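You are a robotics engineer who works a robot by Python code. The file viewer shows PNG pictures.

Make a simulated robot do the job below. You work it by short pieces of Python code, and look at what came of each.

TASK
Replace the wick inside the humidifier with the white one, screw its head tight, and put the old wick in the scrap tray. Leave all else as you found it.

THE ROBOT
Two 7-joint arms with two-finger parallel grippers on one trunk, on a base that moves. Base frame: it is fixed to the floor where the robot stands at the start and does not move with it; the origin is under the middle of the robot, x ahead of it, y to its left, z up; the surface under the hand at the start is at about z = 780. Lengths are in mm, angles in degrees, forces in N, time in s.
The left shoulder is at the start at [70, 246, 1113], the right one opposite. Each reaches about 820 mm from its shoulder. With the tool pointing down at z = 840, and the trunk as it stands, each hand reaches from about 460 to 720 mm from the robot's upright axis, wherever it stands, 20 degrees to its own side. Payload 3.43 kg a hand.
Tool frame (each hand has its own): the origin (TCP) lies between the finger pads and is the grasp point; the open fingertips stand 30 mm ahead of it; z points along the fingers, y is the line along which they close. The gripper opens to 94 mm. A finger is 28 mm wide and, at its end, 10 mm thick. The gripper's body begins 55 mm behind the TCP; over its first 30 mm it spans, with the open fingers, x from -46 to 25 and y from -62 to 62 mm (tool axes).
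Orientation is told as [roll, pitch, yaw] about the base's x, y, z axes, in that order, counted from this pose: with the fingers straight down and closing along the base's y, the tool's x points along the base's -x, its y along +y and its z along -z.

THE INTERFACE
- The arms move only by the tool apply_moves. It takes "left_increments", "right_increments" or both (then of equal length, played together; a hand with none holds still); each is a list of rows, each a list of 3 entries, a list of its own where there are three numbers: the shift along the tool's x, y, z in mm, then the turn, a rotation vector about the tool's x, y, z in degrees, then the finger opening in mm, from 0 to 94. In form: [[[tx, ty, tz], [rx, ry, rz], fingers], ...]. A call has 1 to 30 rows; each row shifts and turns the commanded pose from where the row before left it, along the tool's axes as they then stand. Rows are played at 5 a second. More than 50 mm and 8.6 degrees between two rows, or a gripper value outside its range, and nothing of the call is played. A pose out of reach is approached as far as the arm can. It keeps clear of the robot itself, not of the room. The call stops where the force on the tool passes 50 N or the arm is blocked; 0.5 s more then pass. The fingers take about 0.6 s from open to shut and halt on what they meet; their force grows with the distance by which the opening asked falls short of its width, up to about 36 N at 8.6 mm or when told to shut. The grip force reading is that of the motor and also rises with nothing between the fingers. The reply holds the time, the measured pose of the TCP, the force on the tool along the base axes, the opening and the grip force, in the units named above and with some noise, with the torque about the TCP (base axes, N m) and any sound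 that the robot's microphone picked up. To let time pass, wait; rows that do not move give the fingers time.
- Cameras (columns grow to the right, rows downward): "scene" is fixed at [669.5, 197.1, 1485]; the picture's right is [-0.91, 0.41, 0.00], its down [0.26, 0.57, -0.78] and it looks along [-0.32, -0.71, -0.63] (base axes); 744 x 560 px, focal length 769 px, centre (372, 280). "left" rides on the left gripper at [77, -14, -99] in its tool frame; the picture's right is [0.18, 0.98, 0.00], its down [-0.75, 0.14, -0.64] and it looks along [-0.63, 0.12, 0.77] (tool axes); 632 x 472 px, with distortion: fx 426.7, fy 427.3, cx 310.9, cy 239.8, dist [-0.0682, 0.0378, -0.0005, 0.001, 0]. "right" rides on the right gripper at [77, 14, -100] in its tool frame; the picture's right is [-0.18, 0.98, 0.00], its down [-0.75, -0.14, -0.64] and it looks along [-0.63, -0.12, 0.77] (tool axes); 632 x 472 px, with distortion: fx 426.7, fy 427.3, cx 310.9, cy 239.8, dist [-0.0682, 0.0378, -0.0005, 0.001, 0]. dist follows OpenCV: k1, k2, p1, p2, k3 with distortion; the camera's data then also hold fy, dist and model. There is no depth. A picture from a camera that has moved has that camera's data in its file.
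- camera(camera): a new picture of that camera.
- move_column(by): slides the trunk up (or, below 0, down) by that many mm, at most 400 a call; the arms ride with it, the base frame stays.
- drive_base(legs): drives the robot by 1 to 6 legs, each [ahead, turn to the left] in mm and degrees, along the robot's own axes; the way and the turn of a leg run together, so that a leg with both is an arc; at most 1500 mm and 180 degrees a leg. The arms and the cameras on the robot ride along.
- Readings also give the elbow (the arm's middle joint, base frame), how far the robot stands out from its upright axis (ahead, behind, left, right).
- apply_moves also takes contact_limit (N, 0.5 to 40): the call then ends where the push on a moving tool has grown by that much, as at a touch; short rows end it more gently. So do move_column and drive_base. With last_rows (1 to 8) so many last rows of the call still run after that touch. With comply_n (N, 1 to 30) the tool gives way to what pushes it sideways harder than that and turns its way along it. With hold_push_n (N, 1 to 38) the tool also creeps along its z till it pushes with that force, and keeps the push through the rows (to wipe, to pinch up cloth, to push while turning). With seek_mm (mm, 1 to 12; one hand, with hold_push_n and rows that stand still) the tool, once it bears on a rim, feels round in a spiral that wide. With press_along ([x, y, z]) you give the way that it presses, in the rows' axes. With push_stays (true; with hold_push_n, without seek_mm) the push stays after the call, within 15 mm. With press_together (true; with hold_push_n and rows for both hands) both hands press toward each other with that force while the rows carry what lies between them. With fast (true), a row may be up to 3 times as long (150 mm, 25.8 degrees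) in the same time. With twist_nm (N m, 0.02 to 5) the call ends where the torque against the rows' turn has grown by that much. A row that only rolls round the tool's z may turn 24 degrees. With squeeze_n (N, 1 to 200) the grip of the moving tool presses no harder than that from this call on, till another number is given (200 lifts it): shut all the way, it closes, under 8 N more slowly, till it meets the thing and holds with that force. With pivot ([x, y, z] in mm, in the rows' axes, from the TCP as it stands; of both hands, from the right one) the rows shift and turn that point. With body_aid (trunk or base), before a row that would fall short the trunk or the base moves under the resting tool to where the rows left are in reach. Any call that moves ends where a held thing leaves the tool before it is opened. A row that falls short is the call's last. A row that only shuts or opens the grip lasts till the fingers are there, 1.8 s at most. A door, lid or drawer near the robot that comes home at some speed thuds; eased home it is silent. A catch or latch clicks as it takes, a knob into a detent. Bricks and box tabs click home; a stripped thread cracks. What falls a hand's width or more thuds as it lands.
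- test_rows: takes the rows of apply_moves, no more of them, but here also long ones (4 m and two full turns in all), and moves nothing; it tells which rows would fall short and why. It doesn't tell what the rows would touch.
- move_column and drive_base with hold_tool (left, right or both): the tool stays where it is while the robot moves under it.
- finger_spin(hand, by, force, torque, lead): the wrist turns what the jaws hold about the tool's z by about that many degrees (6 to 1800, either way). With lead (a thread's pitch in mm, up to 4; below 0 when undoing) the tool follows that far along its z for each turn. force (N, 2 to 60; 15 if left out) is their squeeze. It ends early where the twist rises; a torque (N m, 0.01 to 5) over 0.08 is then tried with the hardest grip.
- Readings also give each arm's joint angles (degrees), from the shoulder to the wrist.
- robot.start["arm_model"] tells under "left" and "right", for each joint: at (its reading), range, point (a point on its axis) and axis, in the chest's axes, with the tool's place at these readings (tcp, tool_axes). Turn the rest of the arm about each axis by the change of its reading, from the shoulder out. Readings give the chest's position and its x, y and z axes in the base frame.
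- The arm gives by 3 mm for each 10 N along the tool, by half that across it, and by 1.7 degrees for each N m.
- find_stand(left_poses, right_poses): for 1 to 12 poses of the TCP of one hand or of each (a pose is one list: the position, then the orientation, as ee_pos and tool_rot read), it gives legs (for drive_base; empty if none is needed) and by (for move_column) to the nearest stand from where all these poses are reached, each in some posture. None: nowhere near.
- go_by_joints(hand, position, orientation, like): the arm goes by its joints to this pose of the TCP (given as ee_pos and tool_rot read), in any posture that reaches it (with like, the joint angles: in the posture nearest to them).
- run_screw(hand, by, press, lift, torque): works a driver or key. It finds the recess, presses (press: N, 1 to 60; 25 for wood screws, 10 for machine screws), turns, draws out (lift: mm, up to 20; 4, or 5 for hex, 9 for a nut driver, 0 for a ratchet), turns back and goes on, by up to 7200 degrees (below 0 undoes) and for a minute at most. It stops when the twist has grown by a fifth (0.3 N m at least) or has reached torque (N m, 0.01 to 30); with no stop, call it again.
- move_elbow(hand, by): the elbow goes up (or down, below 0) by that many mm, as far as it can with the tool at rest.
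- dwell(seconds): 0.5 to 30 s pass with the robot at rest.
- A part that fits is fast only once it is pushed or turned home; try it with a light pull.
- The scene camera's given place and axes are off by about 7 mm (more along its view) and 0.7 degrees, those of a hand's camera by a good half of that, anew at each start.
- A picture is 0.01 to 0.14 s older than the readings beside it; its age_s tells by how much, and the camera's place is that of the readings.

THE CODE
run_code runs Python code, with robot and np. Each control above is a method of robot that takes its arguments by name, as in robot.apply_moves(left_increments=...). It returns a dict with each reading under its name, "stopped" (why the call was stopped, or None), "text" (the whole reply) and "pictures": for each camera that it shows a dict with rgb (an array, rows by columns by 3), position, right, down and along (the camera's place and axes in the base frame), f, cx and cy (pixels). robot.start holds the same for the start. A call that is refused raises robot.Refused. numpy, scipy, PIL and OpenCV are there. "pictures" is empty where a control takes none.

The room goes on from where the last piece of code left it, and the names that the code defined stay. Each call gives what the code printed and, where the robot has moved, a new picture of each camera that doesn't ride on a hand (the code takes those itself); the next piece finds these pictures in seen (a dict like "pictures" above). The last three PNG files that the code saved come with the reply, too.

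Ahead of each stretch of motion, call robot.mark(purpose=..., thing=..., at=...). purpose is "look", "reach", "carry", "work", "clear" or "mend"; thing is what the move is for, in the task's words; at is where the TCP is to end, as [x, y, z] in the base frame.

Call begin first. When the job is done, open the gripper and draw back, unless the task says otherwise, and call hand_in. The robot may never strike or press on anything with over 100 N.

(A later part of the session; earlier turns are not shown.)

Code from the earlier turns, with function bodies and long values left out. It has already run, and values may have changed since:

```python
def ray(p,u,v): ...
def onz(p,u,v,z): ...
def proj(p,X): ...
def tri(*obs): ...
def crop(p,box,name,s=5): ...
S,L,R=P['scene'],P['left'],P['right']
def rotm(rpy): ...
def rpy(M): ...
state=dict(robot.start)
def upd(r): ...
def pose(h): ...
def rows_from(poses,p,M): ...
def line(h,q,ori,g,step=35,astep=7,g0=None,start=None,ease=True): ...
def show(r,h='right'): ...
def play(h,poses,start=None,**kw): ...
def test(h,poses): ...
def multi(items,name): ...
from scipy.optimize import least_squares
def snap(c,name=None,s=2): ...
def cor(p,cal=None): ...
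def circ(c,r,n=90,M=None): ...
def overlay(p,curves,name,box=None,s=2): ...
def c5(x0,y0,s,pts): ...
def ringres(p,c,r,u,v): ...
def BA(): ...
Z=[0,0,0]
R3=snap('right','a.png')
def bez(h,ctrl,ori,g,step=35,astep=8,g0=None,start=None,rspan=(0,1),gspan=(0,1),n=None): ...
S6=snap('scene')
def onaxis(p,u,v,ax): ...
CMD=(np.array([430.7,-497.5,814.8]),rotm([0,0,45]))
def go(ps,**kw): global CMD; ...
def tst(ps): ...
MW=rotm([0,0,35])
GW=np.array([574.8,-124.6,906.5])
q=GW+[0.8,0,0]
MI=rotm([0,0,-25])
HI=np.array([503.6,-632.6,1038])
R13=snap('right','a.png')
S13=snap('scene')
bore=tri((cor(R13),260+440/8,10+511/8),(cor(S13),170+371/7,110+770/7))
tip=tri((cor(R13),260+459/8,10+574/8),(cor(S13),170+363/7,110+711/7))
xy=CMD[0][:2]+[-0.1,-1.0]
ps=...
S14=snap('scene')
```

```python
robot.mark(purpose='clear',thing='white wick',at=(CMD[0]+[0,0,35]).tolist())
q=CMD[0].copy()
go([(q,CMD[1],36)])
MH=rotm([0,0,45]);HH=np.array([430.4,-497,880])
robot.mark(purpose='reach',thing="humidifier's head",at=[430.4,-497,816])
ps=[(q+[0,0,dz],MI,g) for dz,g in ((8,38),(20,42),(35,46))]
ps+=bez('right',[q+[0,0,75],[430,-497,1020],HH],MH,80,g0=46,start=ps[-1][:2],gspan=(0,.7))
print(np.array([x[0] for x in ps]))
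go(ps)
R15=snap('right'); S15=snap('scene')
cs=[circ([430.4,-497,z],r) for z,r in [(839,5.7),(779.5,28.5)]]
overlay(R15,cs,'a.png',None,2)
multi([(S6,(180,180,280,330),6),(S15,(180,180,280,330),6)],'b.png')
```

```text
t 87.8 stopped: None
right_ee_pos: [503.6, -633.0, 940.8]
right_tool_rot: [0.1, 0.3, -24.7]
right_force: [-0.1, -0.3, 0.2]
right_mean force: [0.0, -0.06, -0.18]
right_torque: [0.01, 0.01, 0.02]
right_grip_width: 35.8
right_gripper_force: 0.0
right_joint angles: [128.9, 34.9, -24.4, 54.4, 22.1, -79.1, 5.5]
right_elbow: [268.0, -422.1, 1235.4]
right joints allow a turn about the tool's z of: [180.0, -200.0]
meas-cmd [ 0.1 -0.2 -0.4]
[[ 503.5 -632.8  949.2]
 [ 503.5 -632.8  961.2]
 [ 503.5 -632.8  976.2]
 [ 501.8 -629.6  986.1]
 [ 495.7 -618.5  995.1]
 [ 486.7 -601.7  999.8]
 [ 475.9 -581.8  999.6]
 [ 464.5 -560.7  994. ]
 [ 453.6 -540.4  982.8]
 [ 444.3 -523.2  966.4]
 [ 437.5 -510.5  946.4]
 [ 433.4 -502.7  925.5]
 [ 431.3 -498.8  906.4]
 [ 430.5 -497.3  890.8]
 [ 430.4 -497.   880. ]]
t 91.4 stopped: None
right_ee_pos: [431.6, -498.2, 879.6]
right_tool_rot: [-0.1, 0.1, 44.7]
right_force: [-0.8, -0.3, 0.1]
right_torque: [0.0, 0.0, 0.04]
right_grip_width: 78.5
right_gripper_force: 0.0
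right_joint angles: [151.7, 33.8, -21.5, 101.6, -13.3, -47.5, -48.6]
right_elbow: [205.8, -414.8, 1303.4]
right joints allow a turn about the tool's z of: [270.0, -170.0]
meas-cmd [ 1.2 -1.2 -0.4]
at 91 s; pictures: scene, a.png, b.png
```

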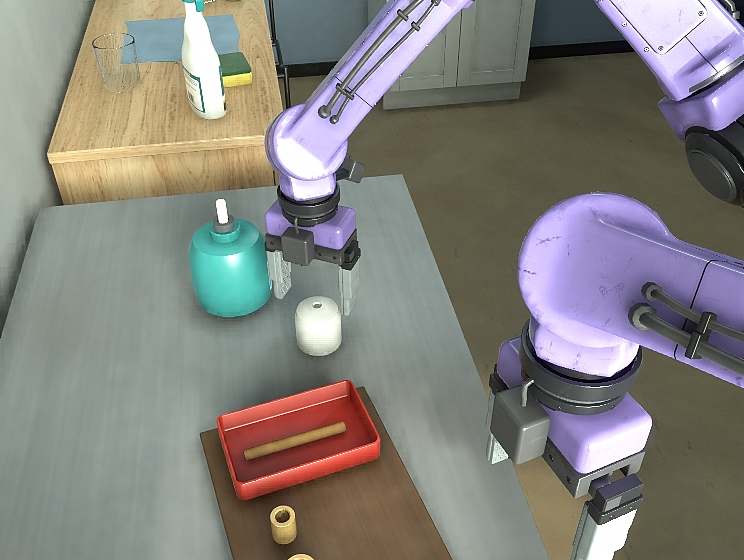

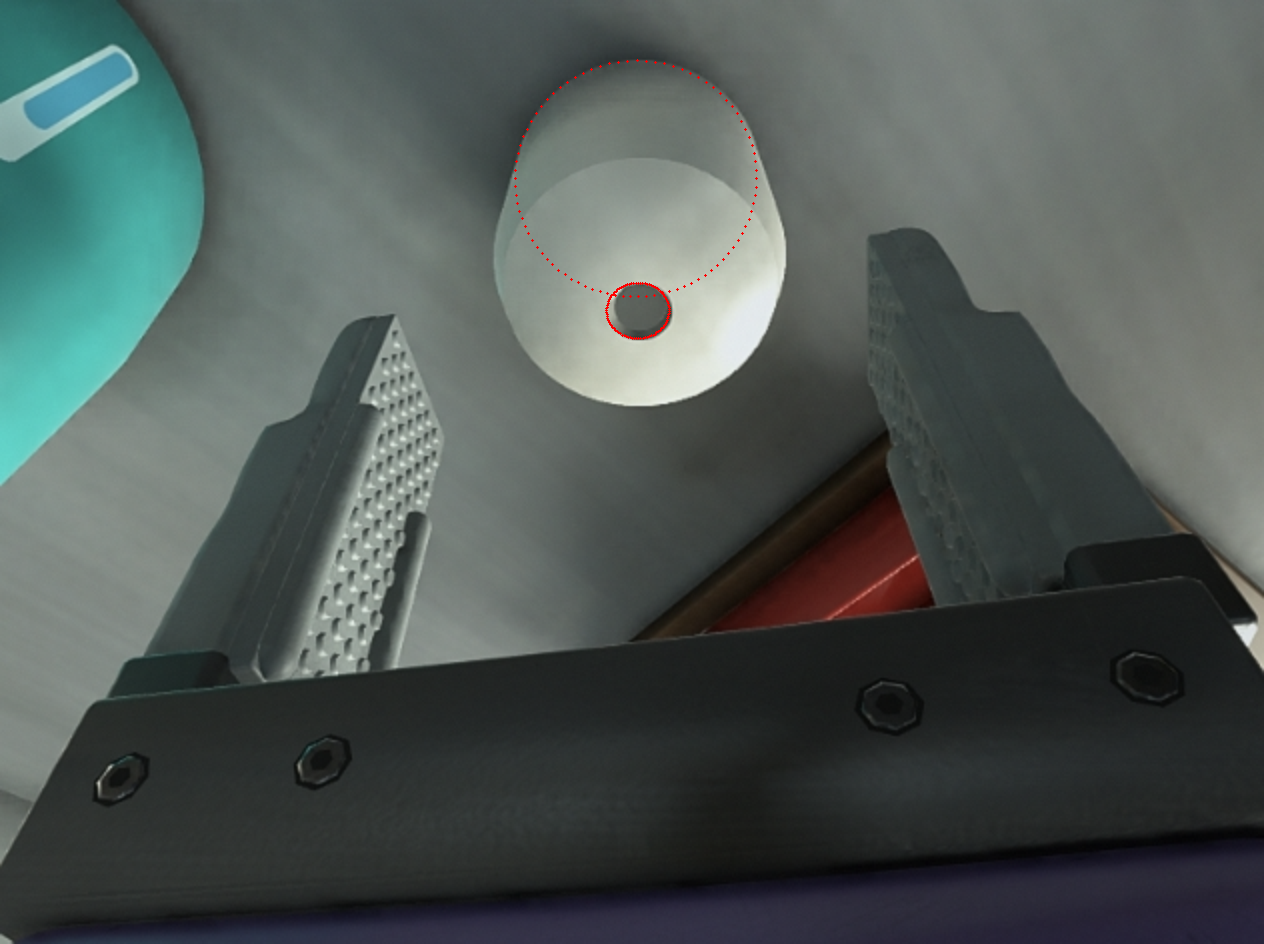

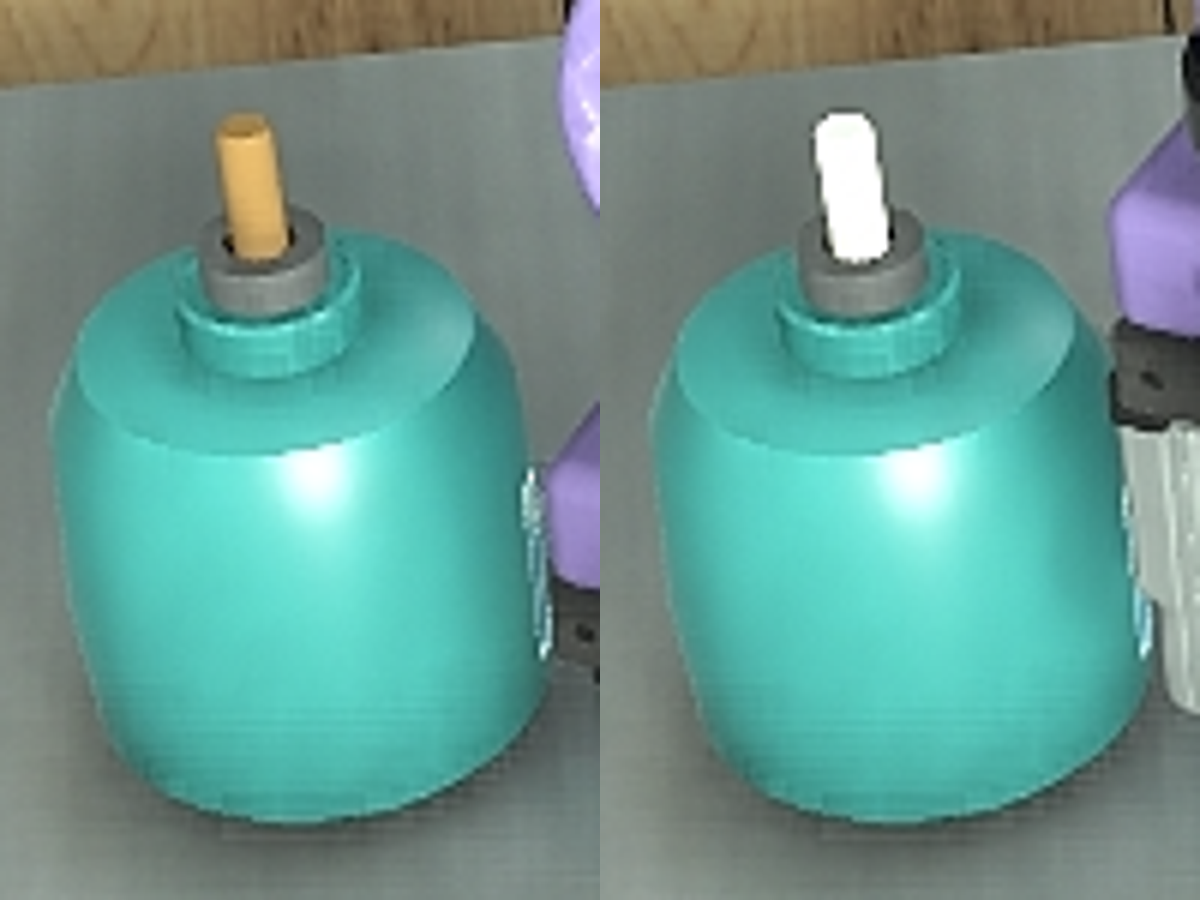

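```python
q=np.array([430.0,-496.3,815.8])
robot.mark(purpose='reach',thing="humidifier's head",at=q.tolist())
go(bez('right',[q],MH,74,g0=80,start=CMD,step=18))
go([(q,MH,0),(q,MH,0)],squeeze_n=25)
R16=snap('right')
robot.mark(purpose='carry',thing="humidifier's head",at=[503.6,-632.8,928])
HT=np.array([503.6,-632.8,983])
ps=bez('right',[q+[0,0,150],[430,-497,1040],HT+[0,0,45],HT],MH,0,start=CMD)
print(np.array([[*x[0],np.linalg.norm(x[0][:2]-HT[:2])] for x in ps]))
if 53<state['right_grip_width']<59: go(ps)
R17=snap('right'); S17=snap('scene')
p,M=pose('right')
cs=[circ([503.6,-632.8,z],r) for z,r in [(892.4,19.5),(878.7,42.7)]]+[circ(p+M@[0,0,36],28.5),circ(p+M@[0,0,-23.5],5.7)]
overlay(R17,cs,'a.png',None,2)
overlay(S17,cs,'b.png',(170,120,290,280),6)
```

```text
t 92.9 stopped: None
right_ee_pos: [432.7, -498.4, 815.6]
right_tool_rot: [-0.2, 0.1, 44.6]
right_force: [0.7, -0.6, 0.4]
right_torque: [0.0, 0.02, 0.06]
right_grip_width: 75.5
right_gripper_force: 0.0
right_joint angles: [140.6, 36.9, -18.0, 98.8, -16.5, -39.0, -50.2]
right_elbow: [234.5, -426.0, 1268.8]
right joints allow a turn about the tool's z of: [270.0, -160.0]
meas-cmd [ 2.7 -2.1 -0.2]
t 94.3 stopped: None
right_ee_pos: [432.2, -498.4, 815.7]
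right_tool_rot: [-0.2, 0.1, 44.6]
right_force: [0.4, 0.7, -0.2]
right_mean force: [0.05, -0.06, 0.13]
right_torque: [0.02, -0.03, 0.04]
right_grip_width: 56.6
right_gripper_force: 23.6
right_joint angles: [140.7, 36.9, -18.0, 98.9, -16.6, -38.9, -50.3]
right_elbow: [234.6, -427.5, 1267.6]
right joints allow a turn about the tool's z of: [270.0, -160.0]
meas-cmd [ 2.2 -2.1 -0.1]
[[ 430.  -496.3  830.3  155.1]
 [ 430.1 -496.4  851.6  154.9]
 [ 430.4 -497.1  878.1  154.2]
 [ 431.5 -499.1  908.7  151.9]
 [ 434.3 -504.4  941.4  146. ]
 [ 440.4 -515.8  973.4  132.9]
 [ 451.4 -536.3  998.7  109.7]
 [ 465.9 -563.1 1011.8   79.3]
 [ 480.4 -589.9 1013.6   48.8]
 [ 492.6 -612.6 1007.7   23. ]
 [ 501.  -628.   996.1    5.4]
 [ 503.6 -632.8  983.     0. ]]
t 97.3 stopped: None
right_ee_pos: [504.2, -633.4, 982.6]
right_tool_rot: [-0.2, 0.1, 44.6]
right_force: [-0.4, 0.1, -0.7]
right_torque: [-0.02, 0.02, 0.01]
right_grip_width: 56.6
right_gripper_force: 23.2
right_joint angles: [136.6, 41.5, -12.7, 53.4, 5.4, -86.2, -53.1]
right_elbow: [235.0, -440.6, 1246.5]
right joints allow a turn about the tool's z of: [240.0, -140.0]
meas-cmd [ 0.6 -0.6 -0.4]
at 97 s; pictures: scene, a.png, b.png
```

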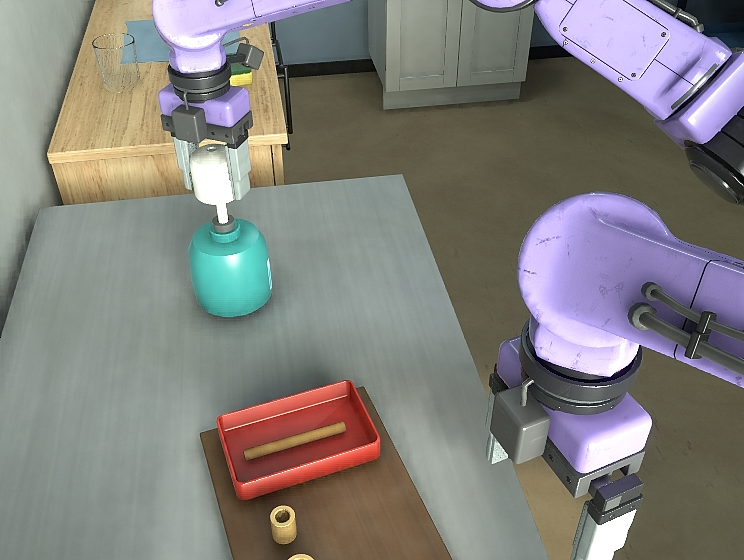

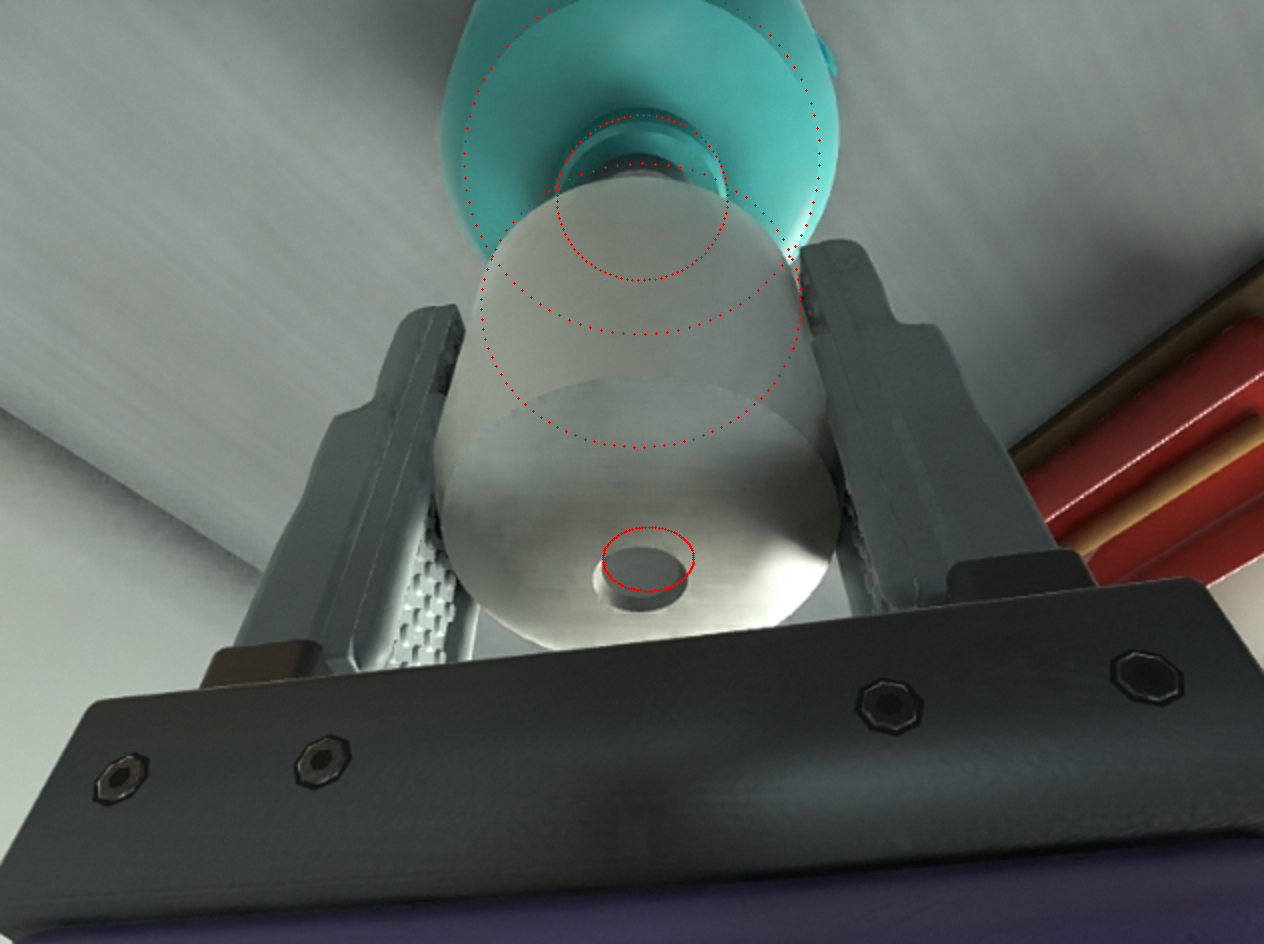

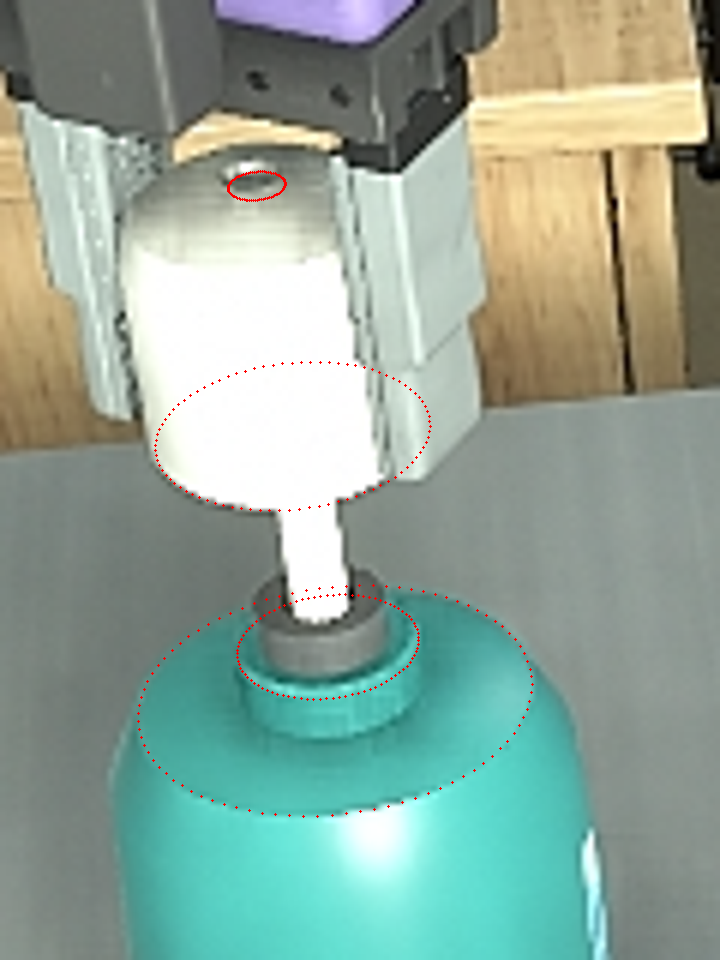

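```python
p,M=pose('right')
hole,e=tri((cor(R17),320.3,289),(cor(S17),170+250/6,120+177/6));print(hole,e,M.T@(hole-p))
def fitring(obs,x0,fixr=None):
    def f(x): return [ringres(cor(pp),x[:3],fixr or x[3],u,v) for pp,pts in obs for u,v in pts]
    s=least_squares(f,x0);return s.x,np.round(s.fun,1)
print('head bottom',fitring([(R17,c5(0,0,2,[(640,175),(560,196),(720,197)])),(S17,c5(170,120,6,[(250,506),(190,487),(365,487),(151,450)]))],[504,-633,946,28.5],28.5))
print('shoulder',fitring([(R17,c5(0,0,2,[(464,160),(819,160),(500,55),(785,55)])),(S17,c5(170,120,6,[(315,816),(139,715),(533,690)]))],[504,-633,879,42.7]))
multi([(R17,(215,0,425,150),6)],'a.png')
multi([(R3,(230,70,410,320),4),(R17,(230,70,410,320),4)],'b.png')
```

```text
[ 505.3 -633.6 1008.3] [0.2, 0.2] [ -0.6  -1.  -25.7]
head bottom (array([ 505.6, -633.2,  948.6,   28.5]), array([ 0.8, -0.3, -0.7,  0.3, -0.7,  0.4, -0.3]))
shoulder (array([ 503.7, -632.9,  878.6,   42.6]), array([ 0. ,  0.1,  0. , -0.2, -0. , -0.1,  0.3]))
at 97 s; pictures: a.png, b.png
```

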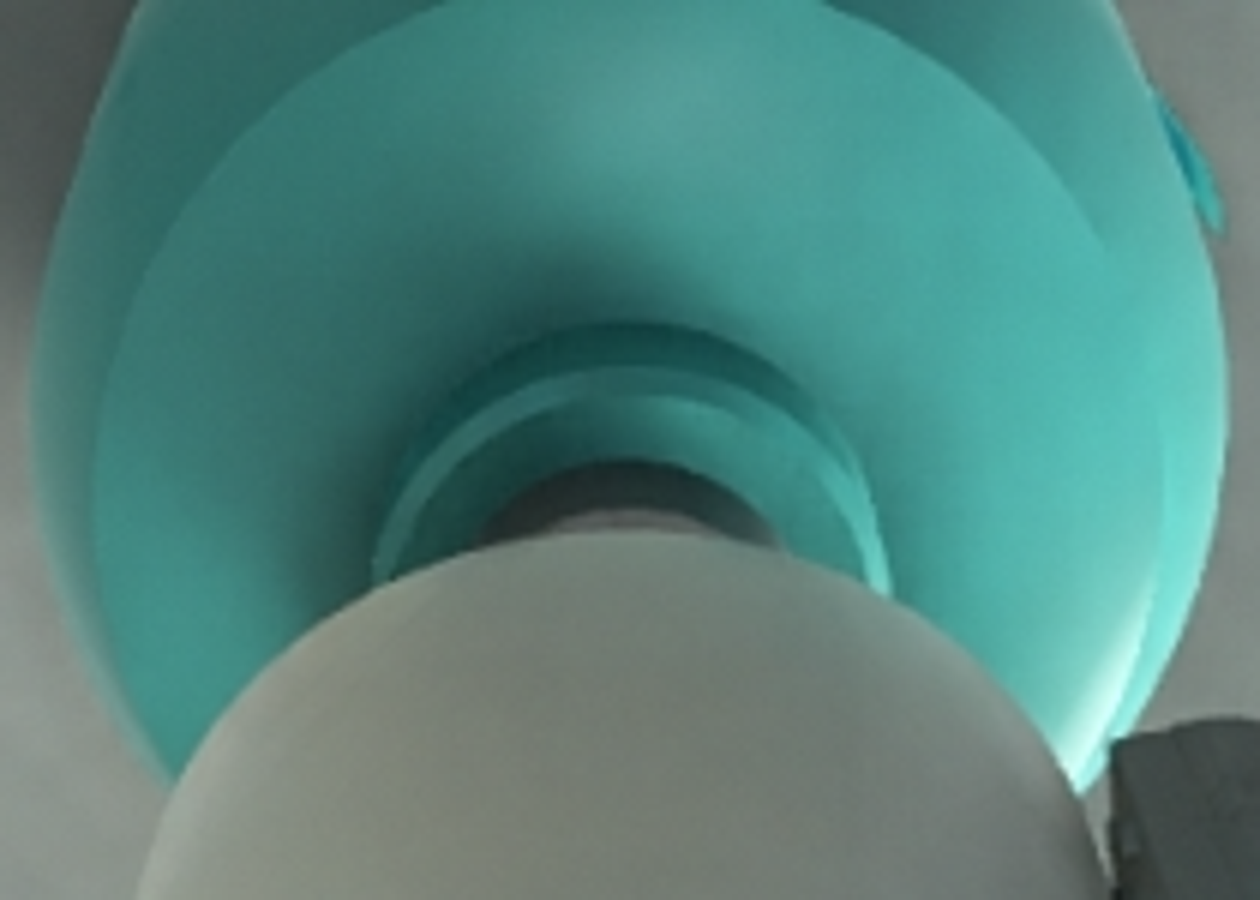

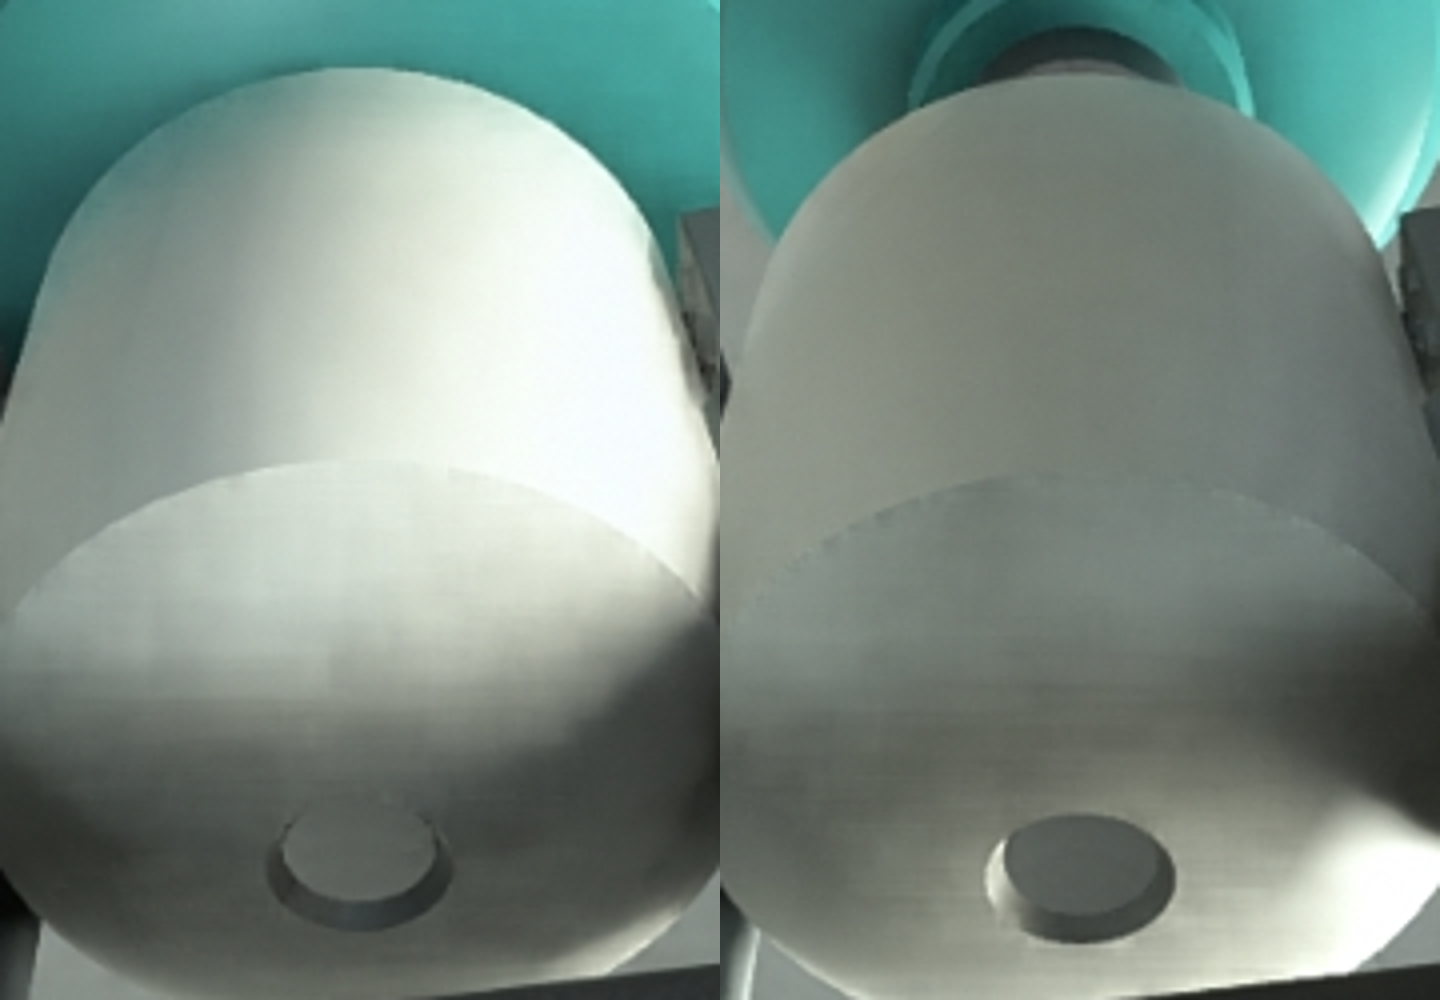

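```python
xy=CMD[0][:2]+[-1.4,0.5]
robot.mark(purpose='carry',thing="humidifier's head",at=[*xy,925])
ps=[(np.array([*xy,z]),MH,0) for z in list(range(979,938,-5))+[936,933,931,929,927,925,923,921,919]]
go(ps,contact_limit=4)
R18=snap('right','a.png'); S18=snap('scene')
multi([(S,(170,150,300,335),5),(S18,(170,150,300,335),5)],'b.png')
```

```text
t 101.0 stopped: stopped in row 16 (right hand): the force on the tool changed by as much as was asked; the commanded pose now lies on the row's line, as far along as the tool got
right_ee_pos: [502.8, -632.9, 925.8]
right_tool_rot: [-0.2, 0.1, 44.6]
right_force: [-1.1, 1.7, -1.3]
right_torque: [-0.01, 0.01, 0.02]
right_grip_width: 56.6
right_gripper_force: 23.6
right_joint angles: [131.3, 43.1, -11.5, 55.6, 3.2, -77.7, -56.3]
right_elbow: [241.2, -450.0, 1226.8]
right joints allow a turn about the tool's z of: [250.0, -130.0]
stopped in row 16 (right hand): the force on the tool changed by as much as was asked; the commanded pose now lies on the row's line, as far along as the tool got
meas-cmd [0. 0. 0.]
at 101 s; pictures: scene, a.png, b.png
```

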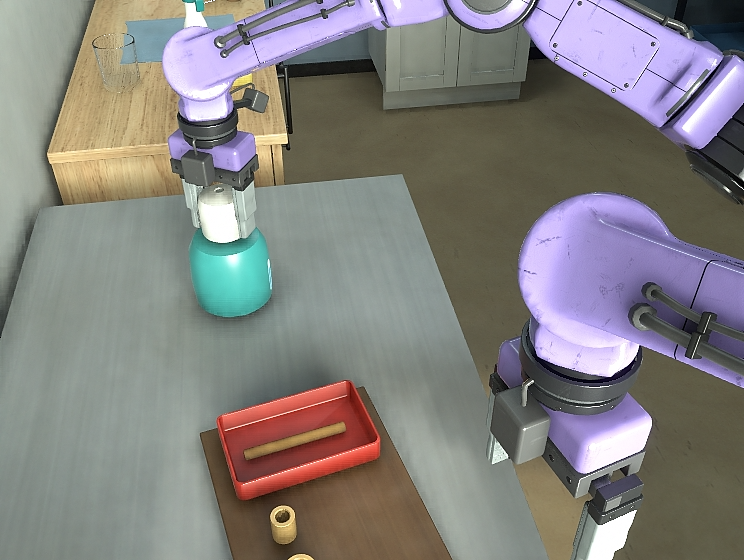

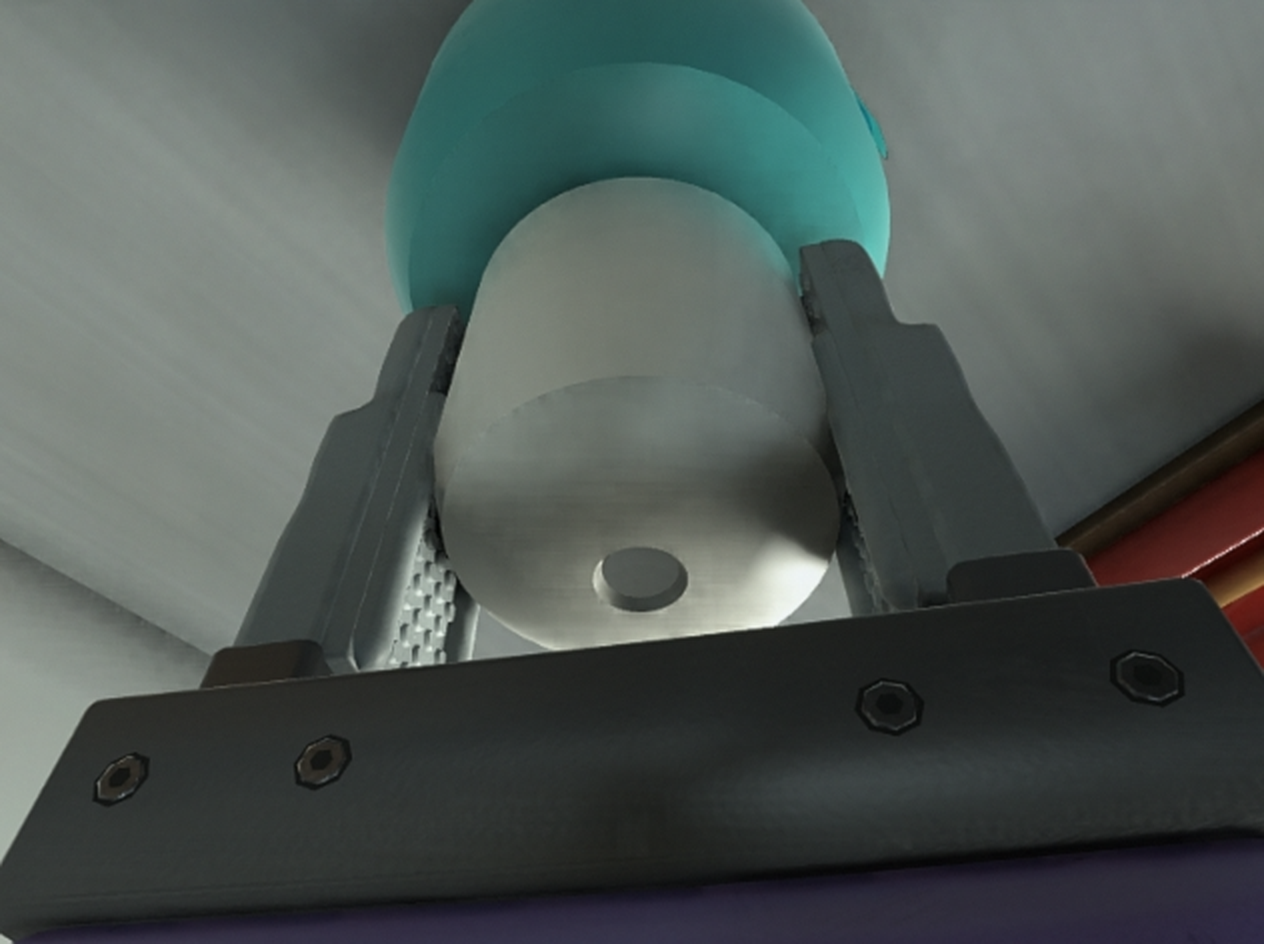

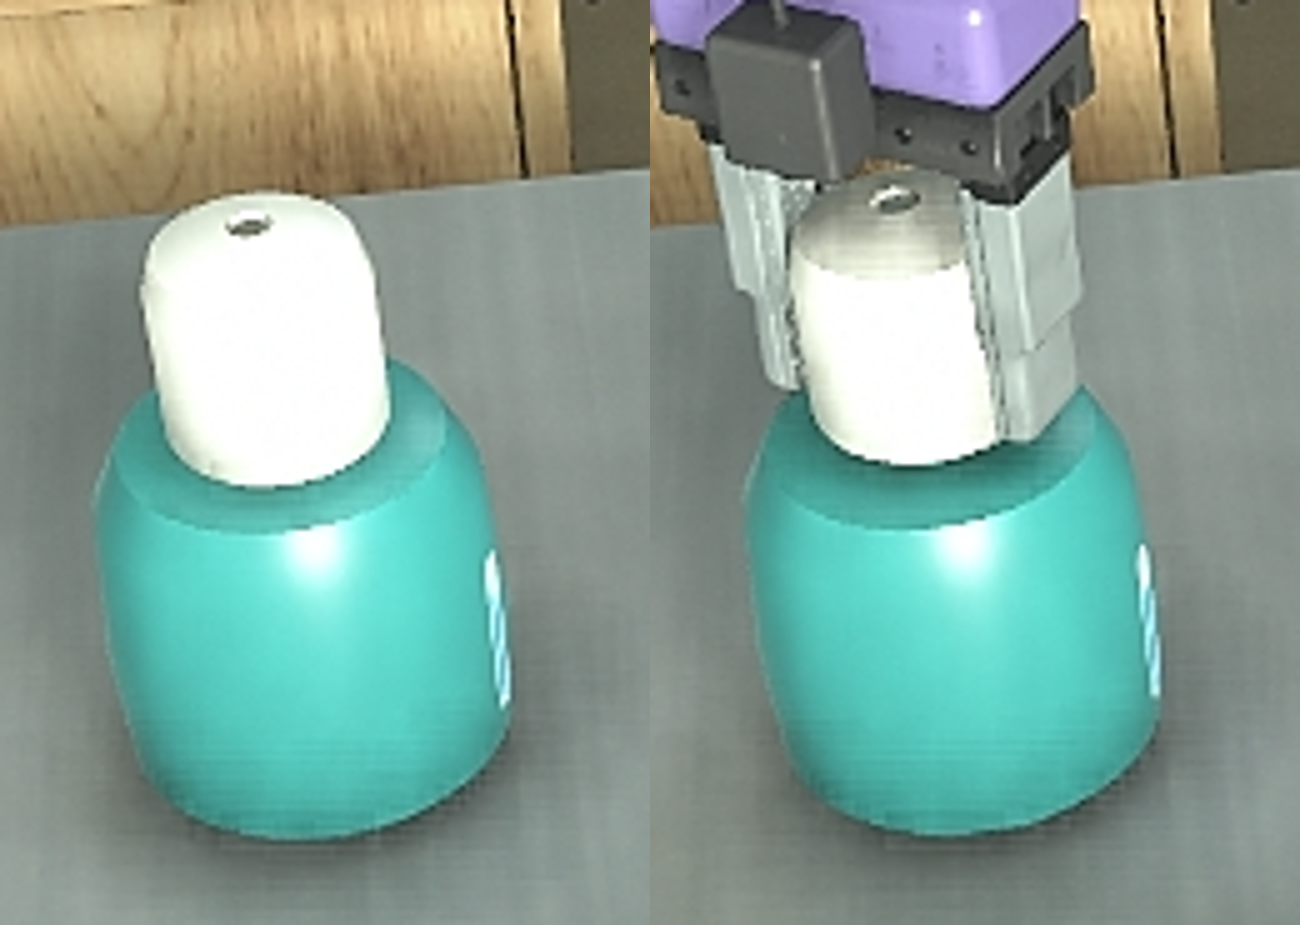

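```python
robot.mark(purpose='work',thing="humidifier's head",at=[503,-633,919])
r=upd(robot.finger_spin(hand='right',by=640,force=20,lead=3));show(r)
R19=snap('right','a.png'); S19=snap('scene')
multi([(S,(170,150,300,335),5),(S19,(170,150,300,335),5)],'b.png')
```

```text
t 126.2 stopped: None
right_ee_pos: [504.0, -633.2, 920.8]
right_tool_rot: [-0.7, -0.4, -55.2]
right_force: [0.2, 0.5, 0.3]
right_mean force: [-0.79, -0.82, -0.05]
right_torque: [-0.02, 0.0, -0.03]
right_grip_width: 71.8
right_gripper_force: 0.1
right_joint angles: [127.7, 35.8, -22.5, 55.6, 18.4, -75.5, 36.0]
right_elbow: [267.3, -423.5, 1229.4]
fingers rolled: 640.0
strokes: 5
at 126 s; pictures: scene, a.png, b.png
```

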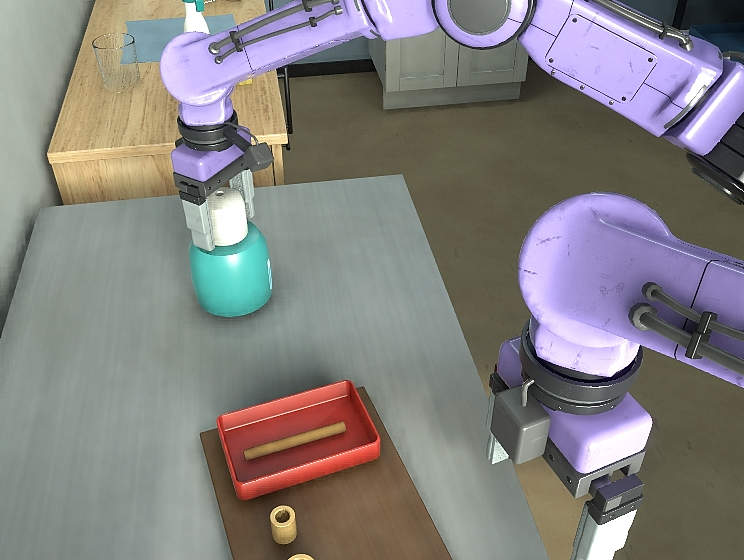

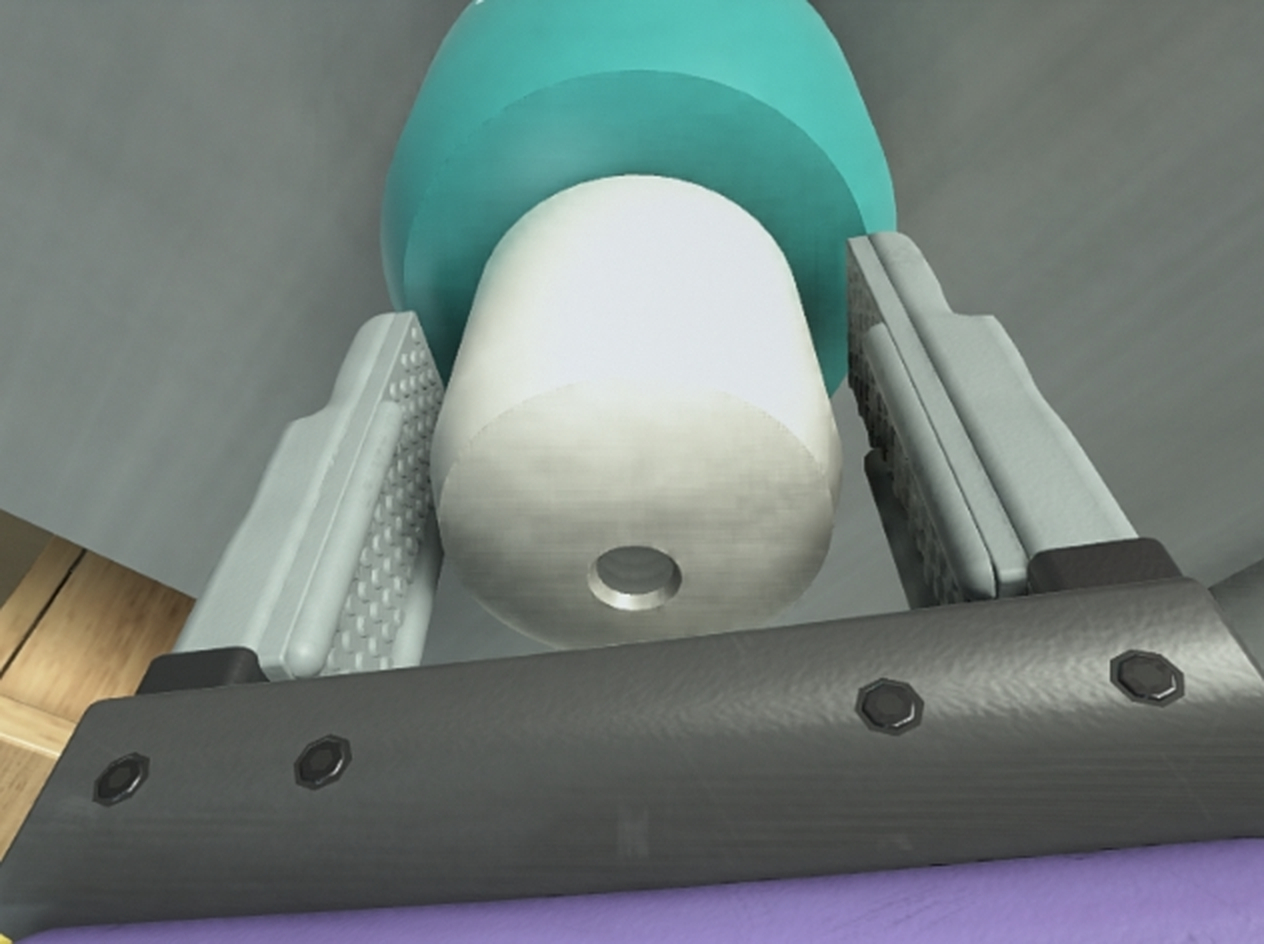

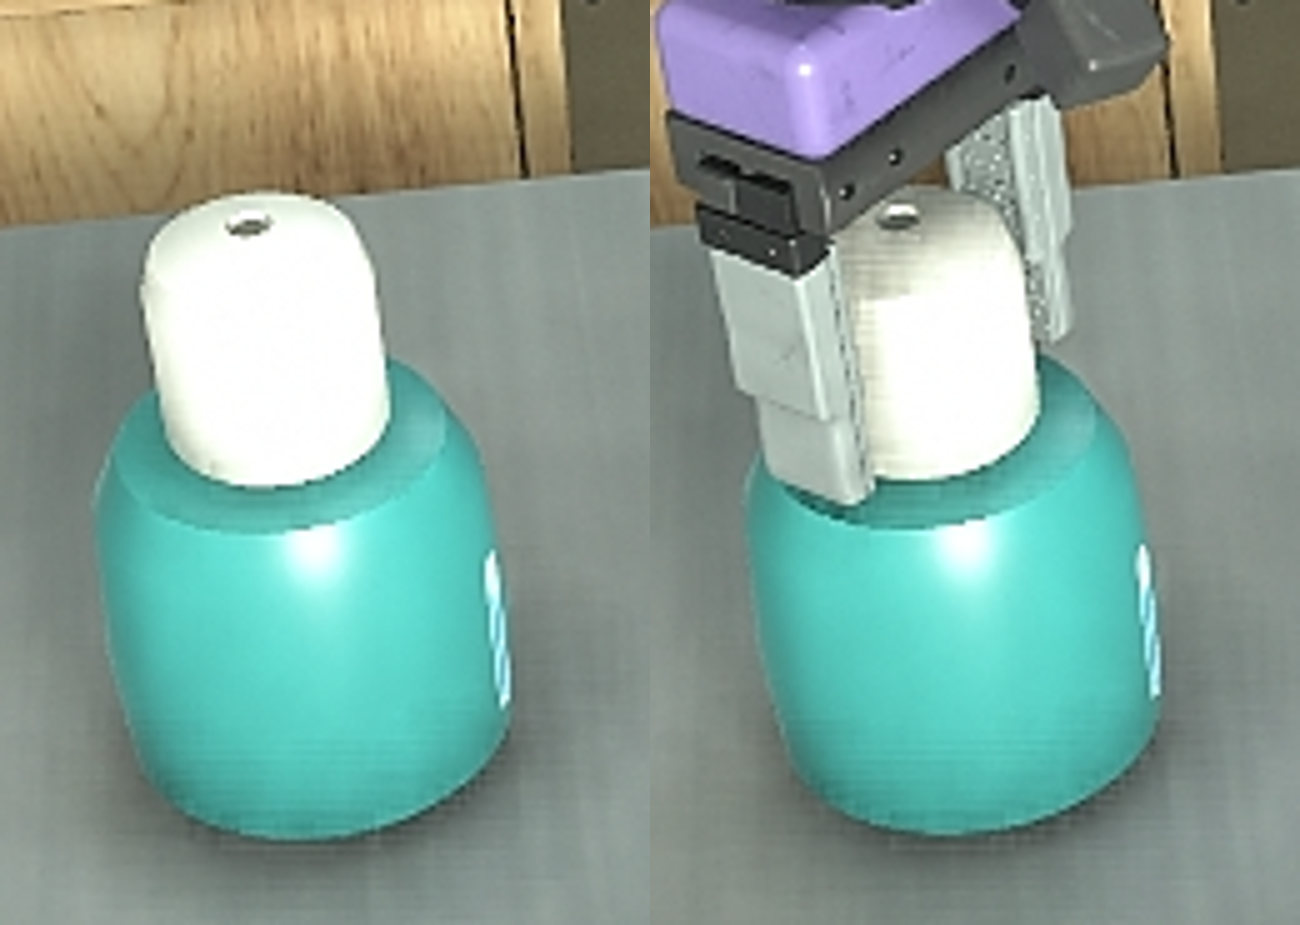

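```python
robot.mark(purpose='work',thing="humidifier's head",at=[503.5,-633,919])
r=upd(robot.apply_moves(right_increments=[[Z,[0,0,-a],72] for a in (10,20,23,23,23,20,11)]));show(r)
r=upd(robot.apply_moves(right_increments=[[Z,Z,0]]*2,squeeze_n=200));show(r)
r=upd(robot.apply_moves(right_increments=[[[0,0,3*9/360],[0,0,9],0]]*28,twist_nm=0.15));show(r)
R20=snap('right','a.png'); S20=snap('scene')
multi([(S,(170,150,300,335),5),(S20,(170,150,300,335),5)],'b.png')
```

```text
t 128.1 stopped: None
right_ee_pos: [504.0, -633.1, 921.3]
right_tool_rot: [0.0, 0.7, 74.9]
right_force: [0.6, 0.2, -0.8]
right_torque: [0.01, 0.0, 0.0]
right_grip_width: 71.8
right_gripper_force: 0.1
right_joint angles: [131.9, 50.0, 0.0, 56.0, -11.5, -80.1, -79.3]
right_elbow: [225.3, -470.5, 1213.0]
right joints allow a turn about the tool's z of: [280.0, -100.0]
t 129.1 stopped: None
right_ee_pos: [504.3, -632.7, 920.9]
right_tool_rot: [0.0, 0.7, 75.0]
right_force: [-0.6, 1.4, 0.6]
right_mean force: [-0.15, 0.51, 0.29]
right_torque: [-0.03, -0.02, -0.05]
right_grip_width: 57.1
right_gripper_force: 36.2
right_joint angles: [131.9, 49.9, 0.0, 56.0, -11.4, -80.1, -79.4]
right_elbow: [228.1, -467.5, 1213.8]
right joints allow a turn about the tool's z of: [280.0, -100.0]
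t 131.6 stopped: stopped in row 10 (right hand): the torque grew by the amount asked; the commanded pose is now the measured one
right_ee_pos: [503.3, -631.7, 919.7]
right_tool_rot: [0.1, 0.7, -3.1]
right_force: [-0.6, -1.9, 0.6]
right_torque: [0.08, -0.13, -0.19]
right_grip_width: 57.1
right_gripper_force: 35.4
right_joint angles: [129.5, 40.9, -14.5, 55.0, 8.0, -77.5, -10.8]
right_elbow: [254.7, -440.1, 1224.3]
right joints allow a turn about the tool's z of: [200.0, -180.0]
stopped in row 10 (right hand): the torque grew by the amount asked; the commanded pose is now the measured one
at 132 s; pictures: scene, a.png, b.png
```

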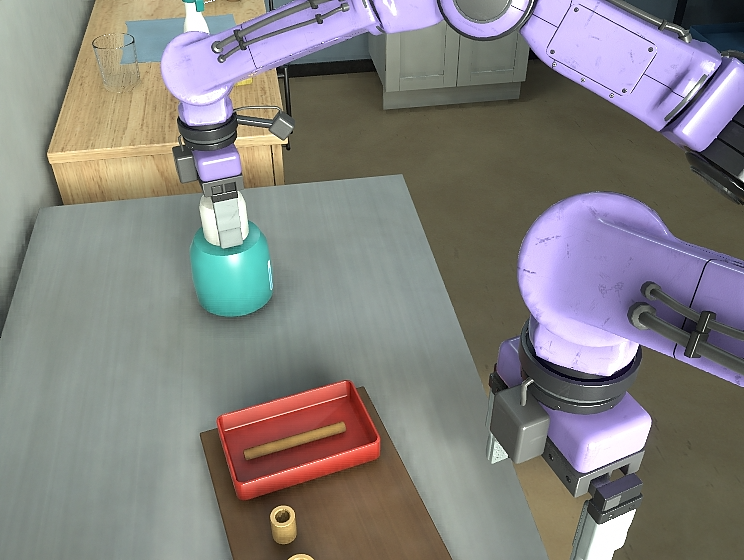

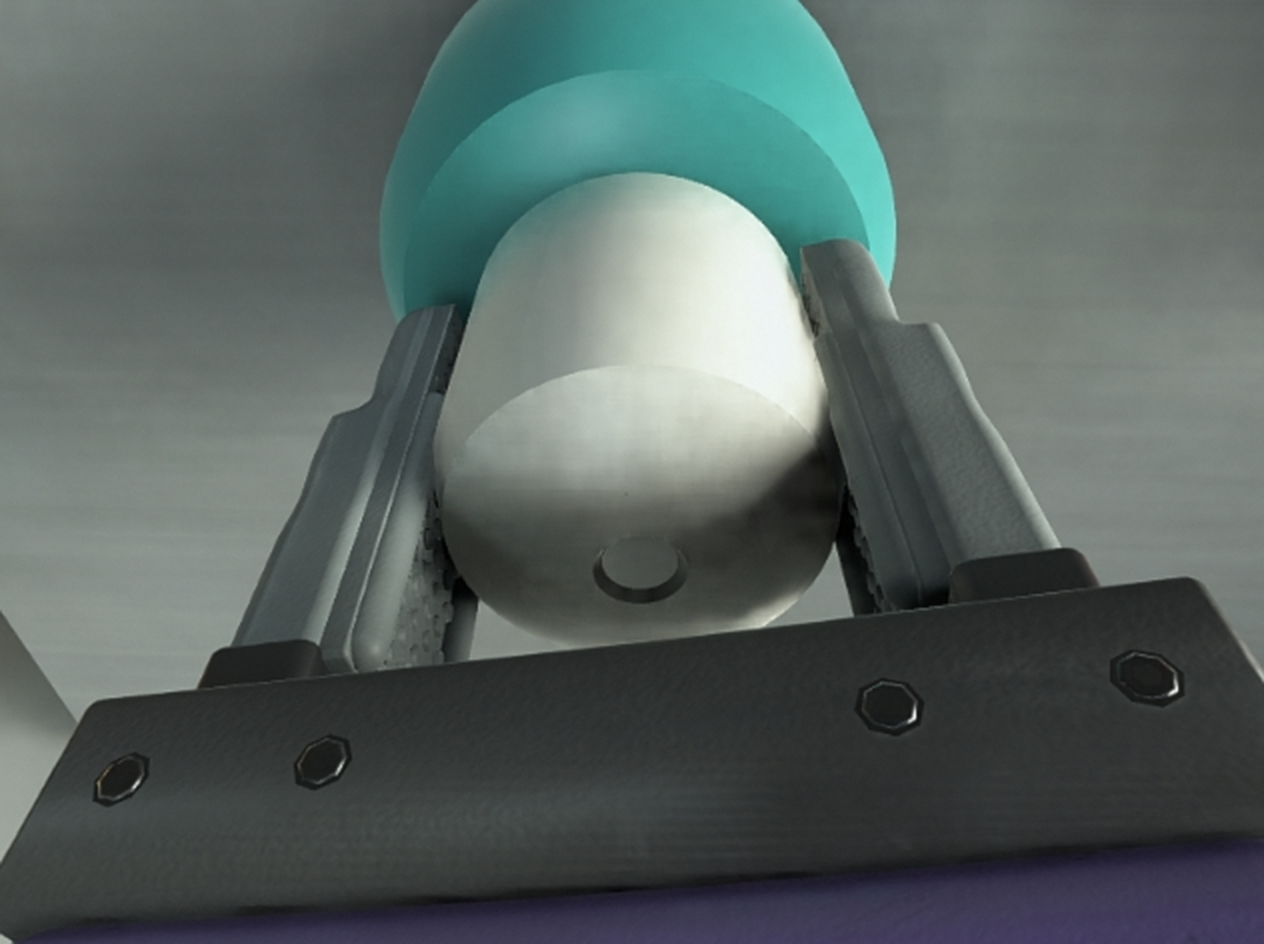

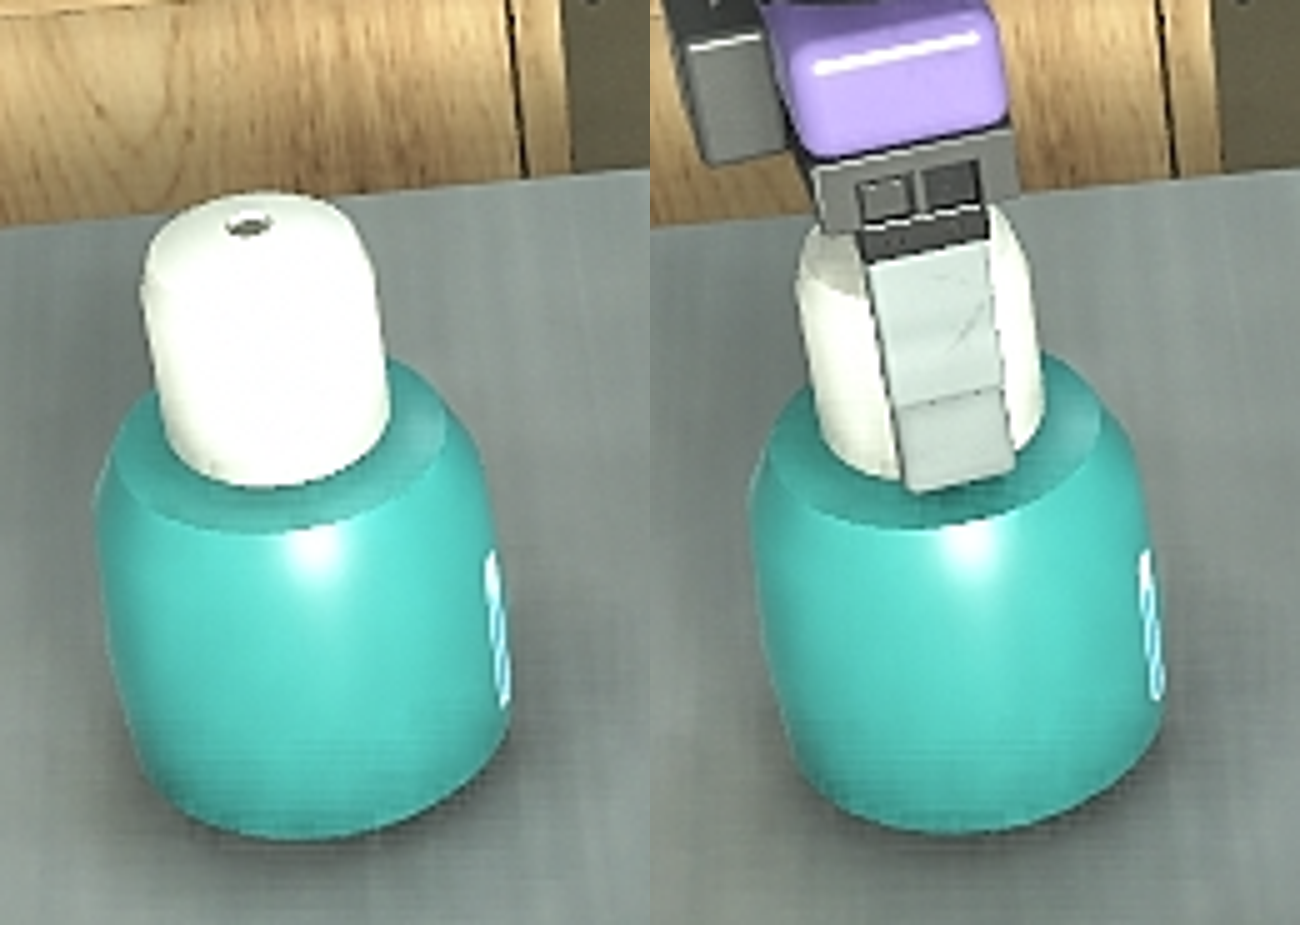

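```python
robot.mark(purpose='work',thing="humidifier's head",at=[503.3,-631.7,919])
r=upd(robot.apply_moves(right_increments=[[[0,0,1.5],Z,0]]*2+[[[0,0,0.02],[0,0,1.5],0]]*7,twist_nm=0.7));show(r)
R21=snap('right'); S21=snap('scene')
multi([(S,(180,180,285,325),4),(S19,(180,180,285,325),4),(S20,(180,180,285,325),4),(S21,(180,180,285,325),4)],'b.png')
multi([(R3,(230,20,410,320),3),(R20,(230,20,410,320),3),(R21,(230,20,410,320),3)],'a.png')
```

```text
t 133.8 stopped: None
right_ee_pos: [499.6, -630.3, 920.3]
right_tool_rot: [0.0, 0.8, -12.4]
right_force: [-4.9, 2.1, 6.5]
right_torque: [0.28, -0.03, 0.15]
right_grip_width: 57.1
right_gripper_force: 36.1
right_joint angles: [129.1, 40.0, -16.2, 55.3, 10.3, -77.2, -2.5]
right_elbow: [258.1, -438.8, 1226.8]
right joints allow a turn about the tool's z of: [190.0, -190.0]
at 134 s; pictures: scene, b.png, a.png
```

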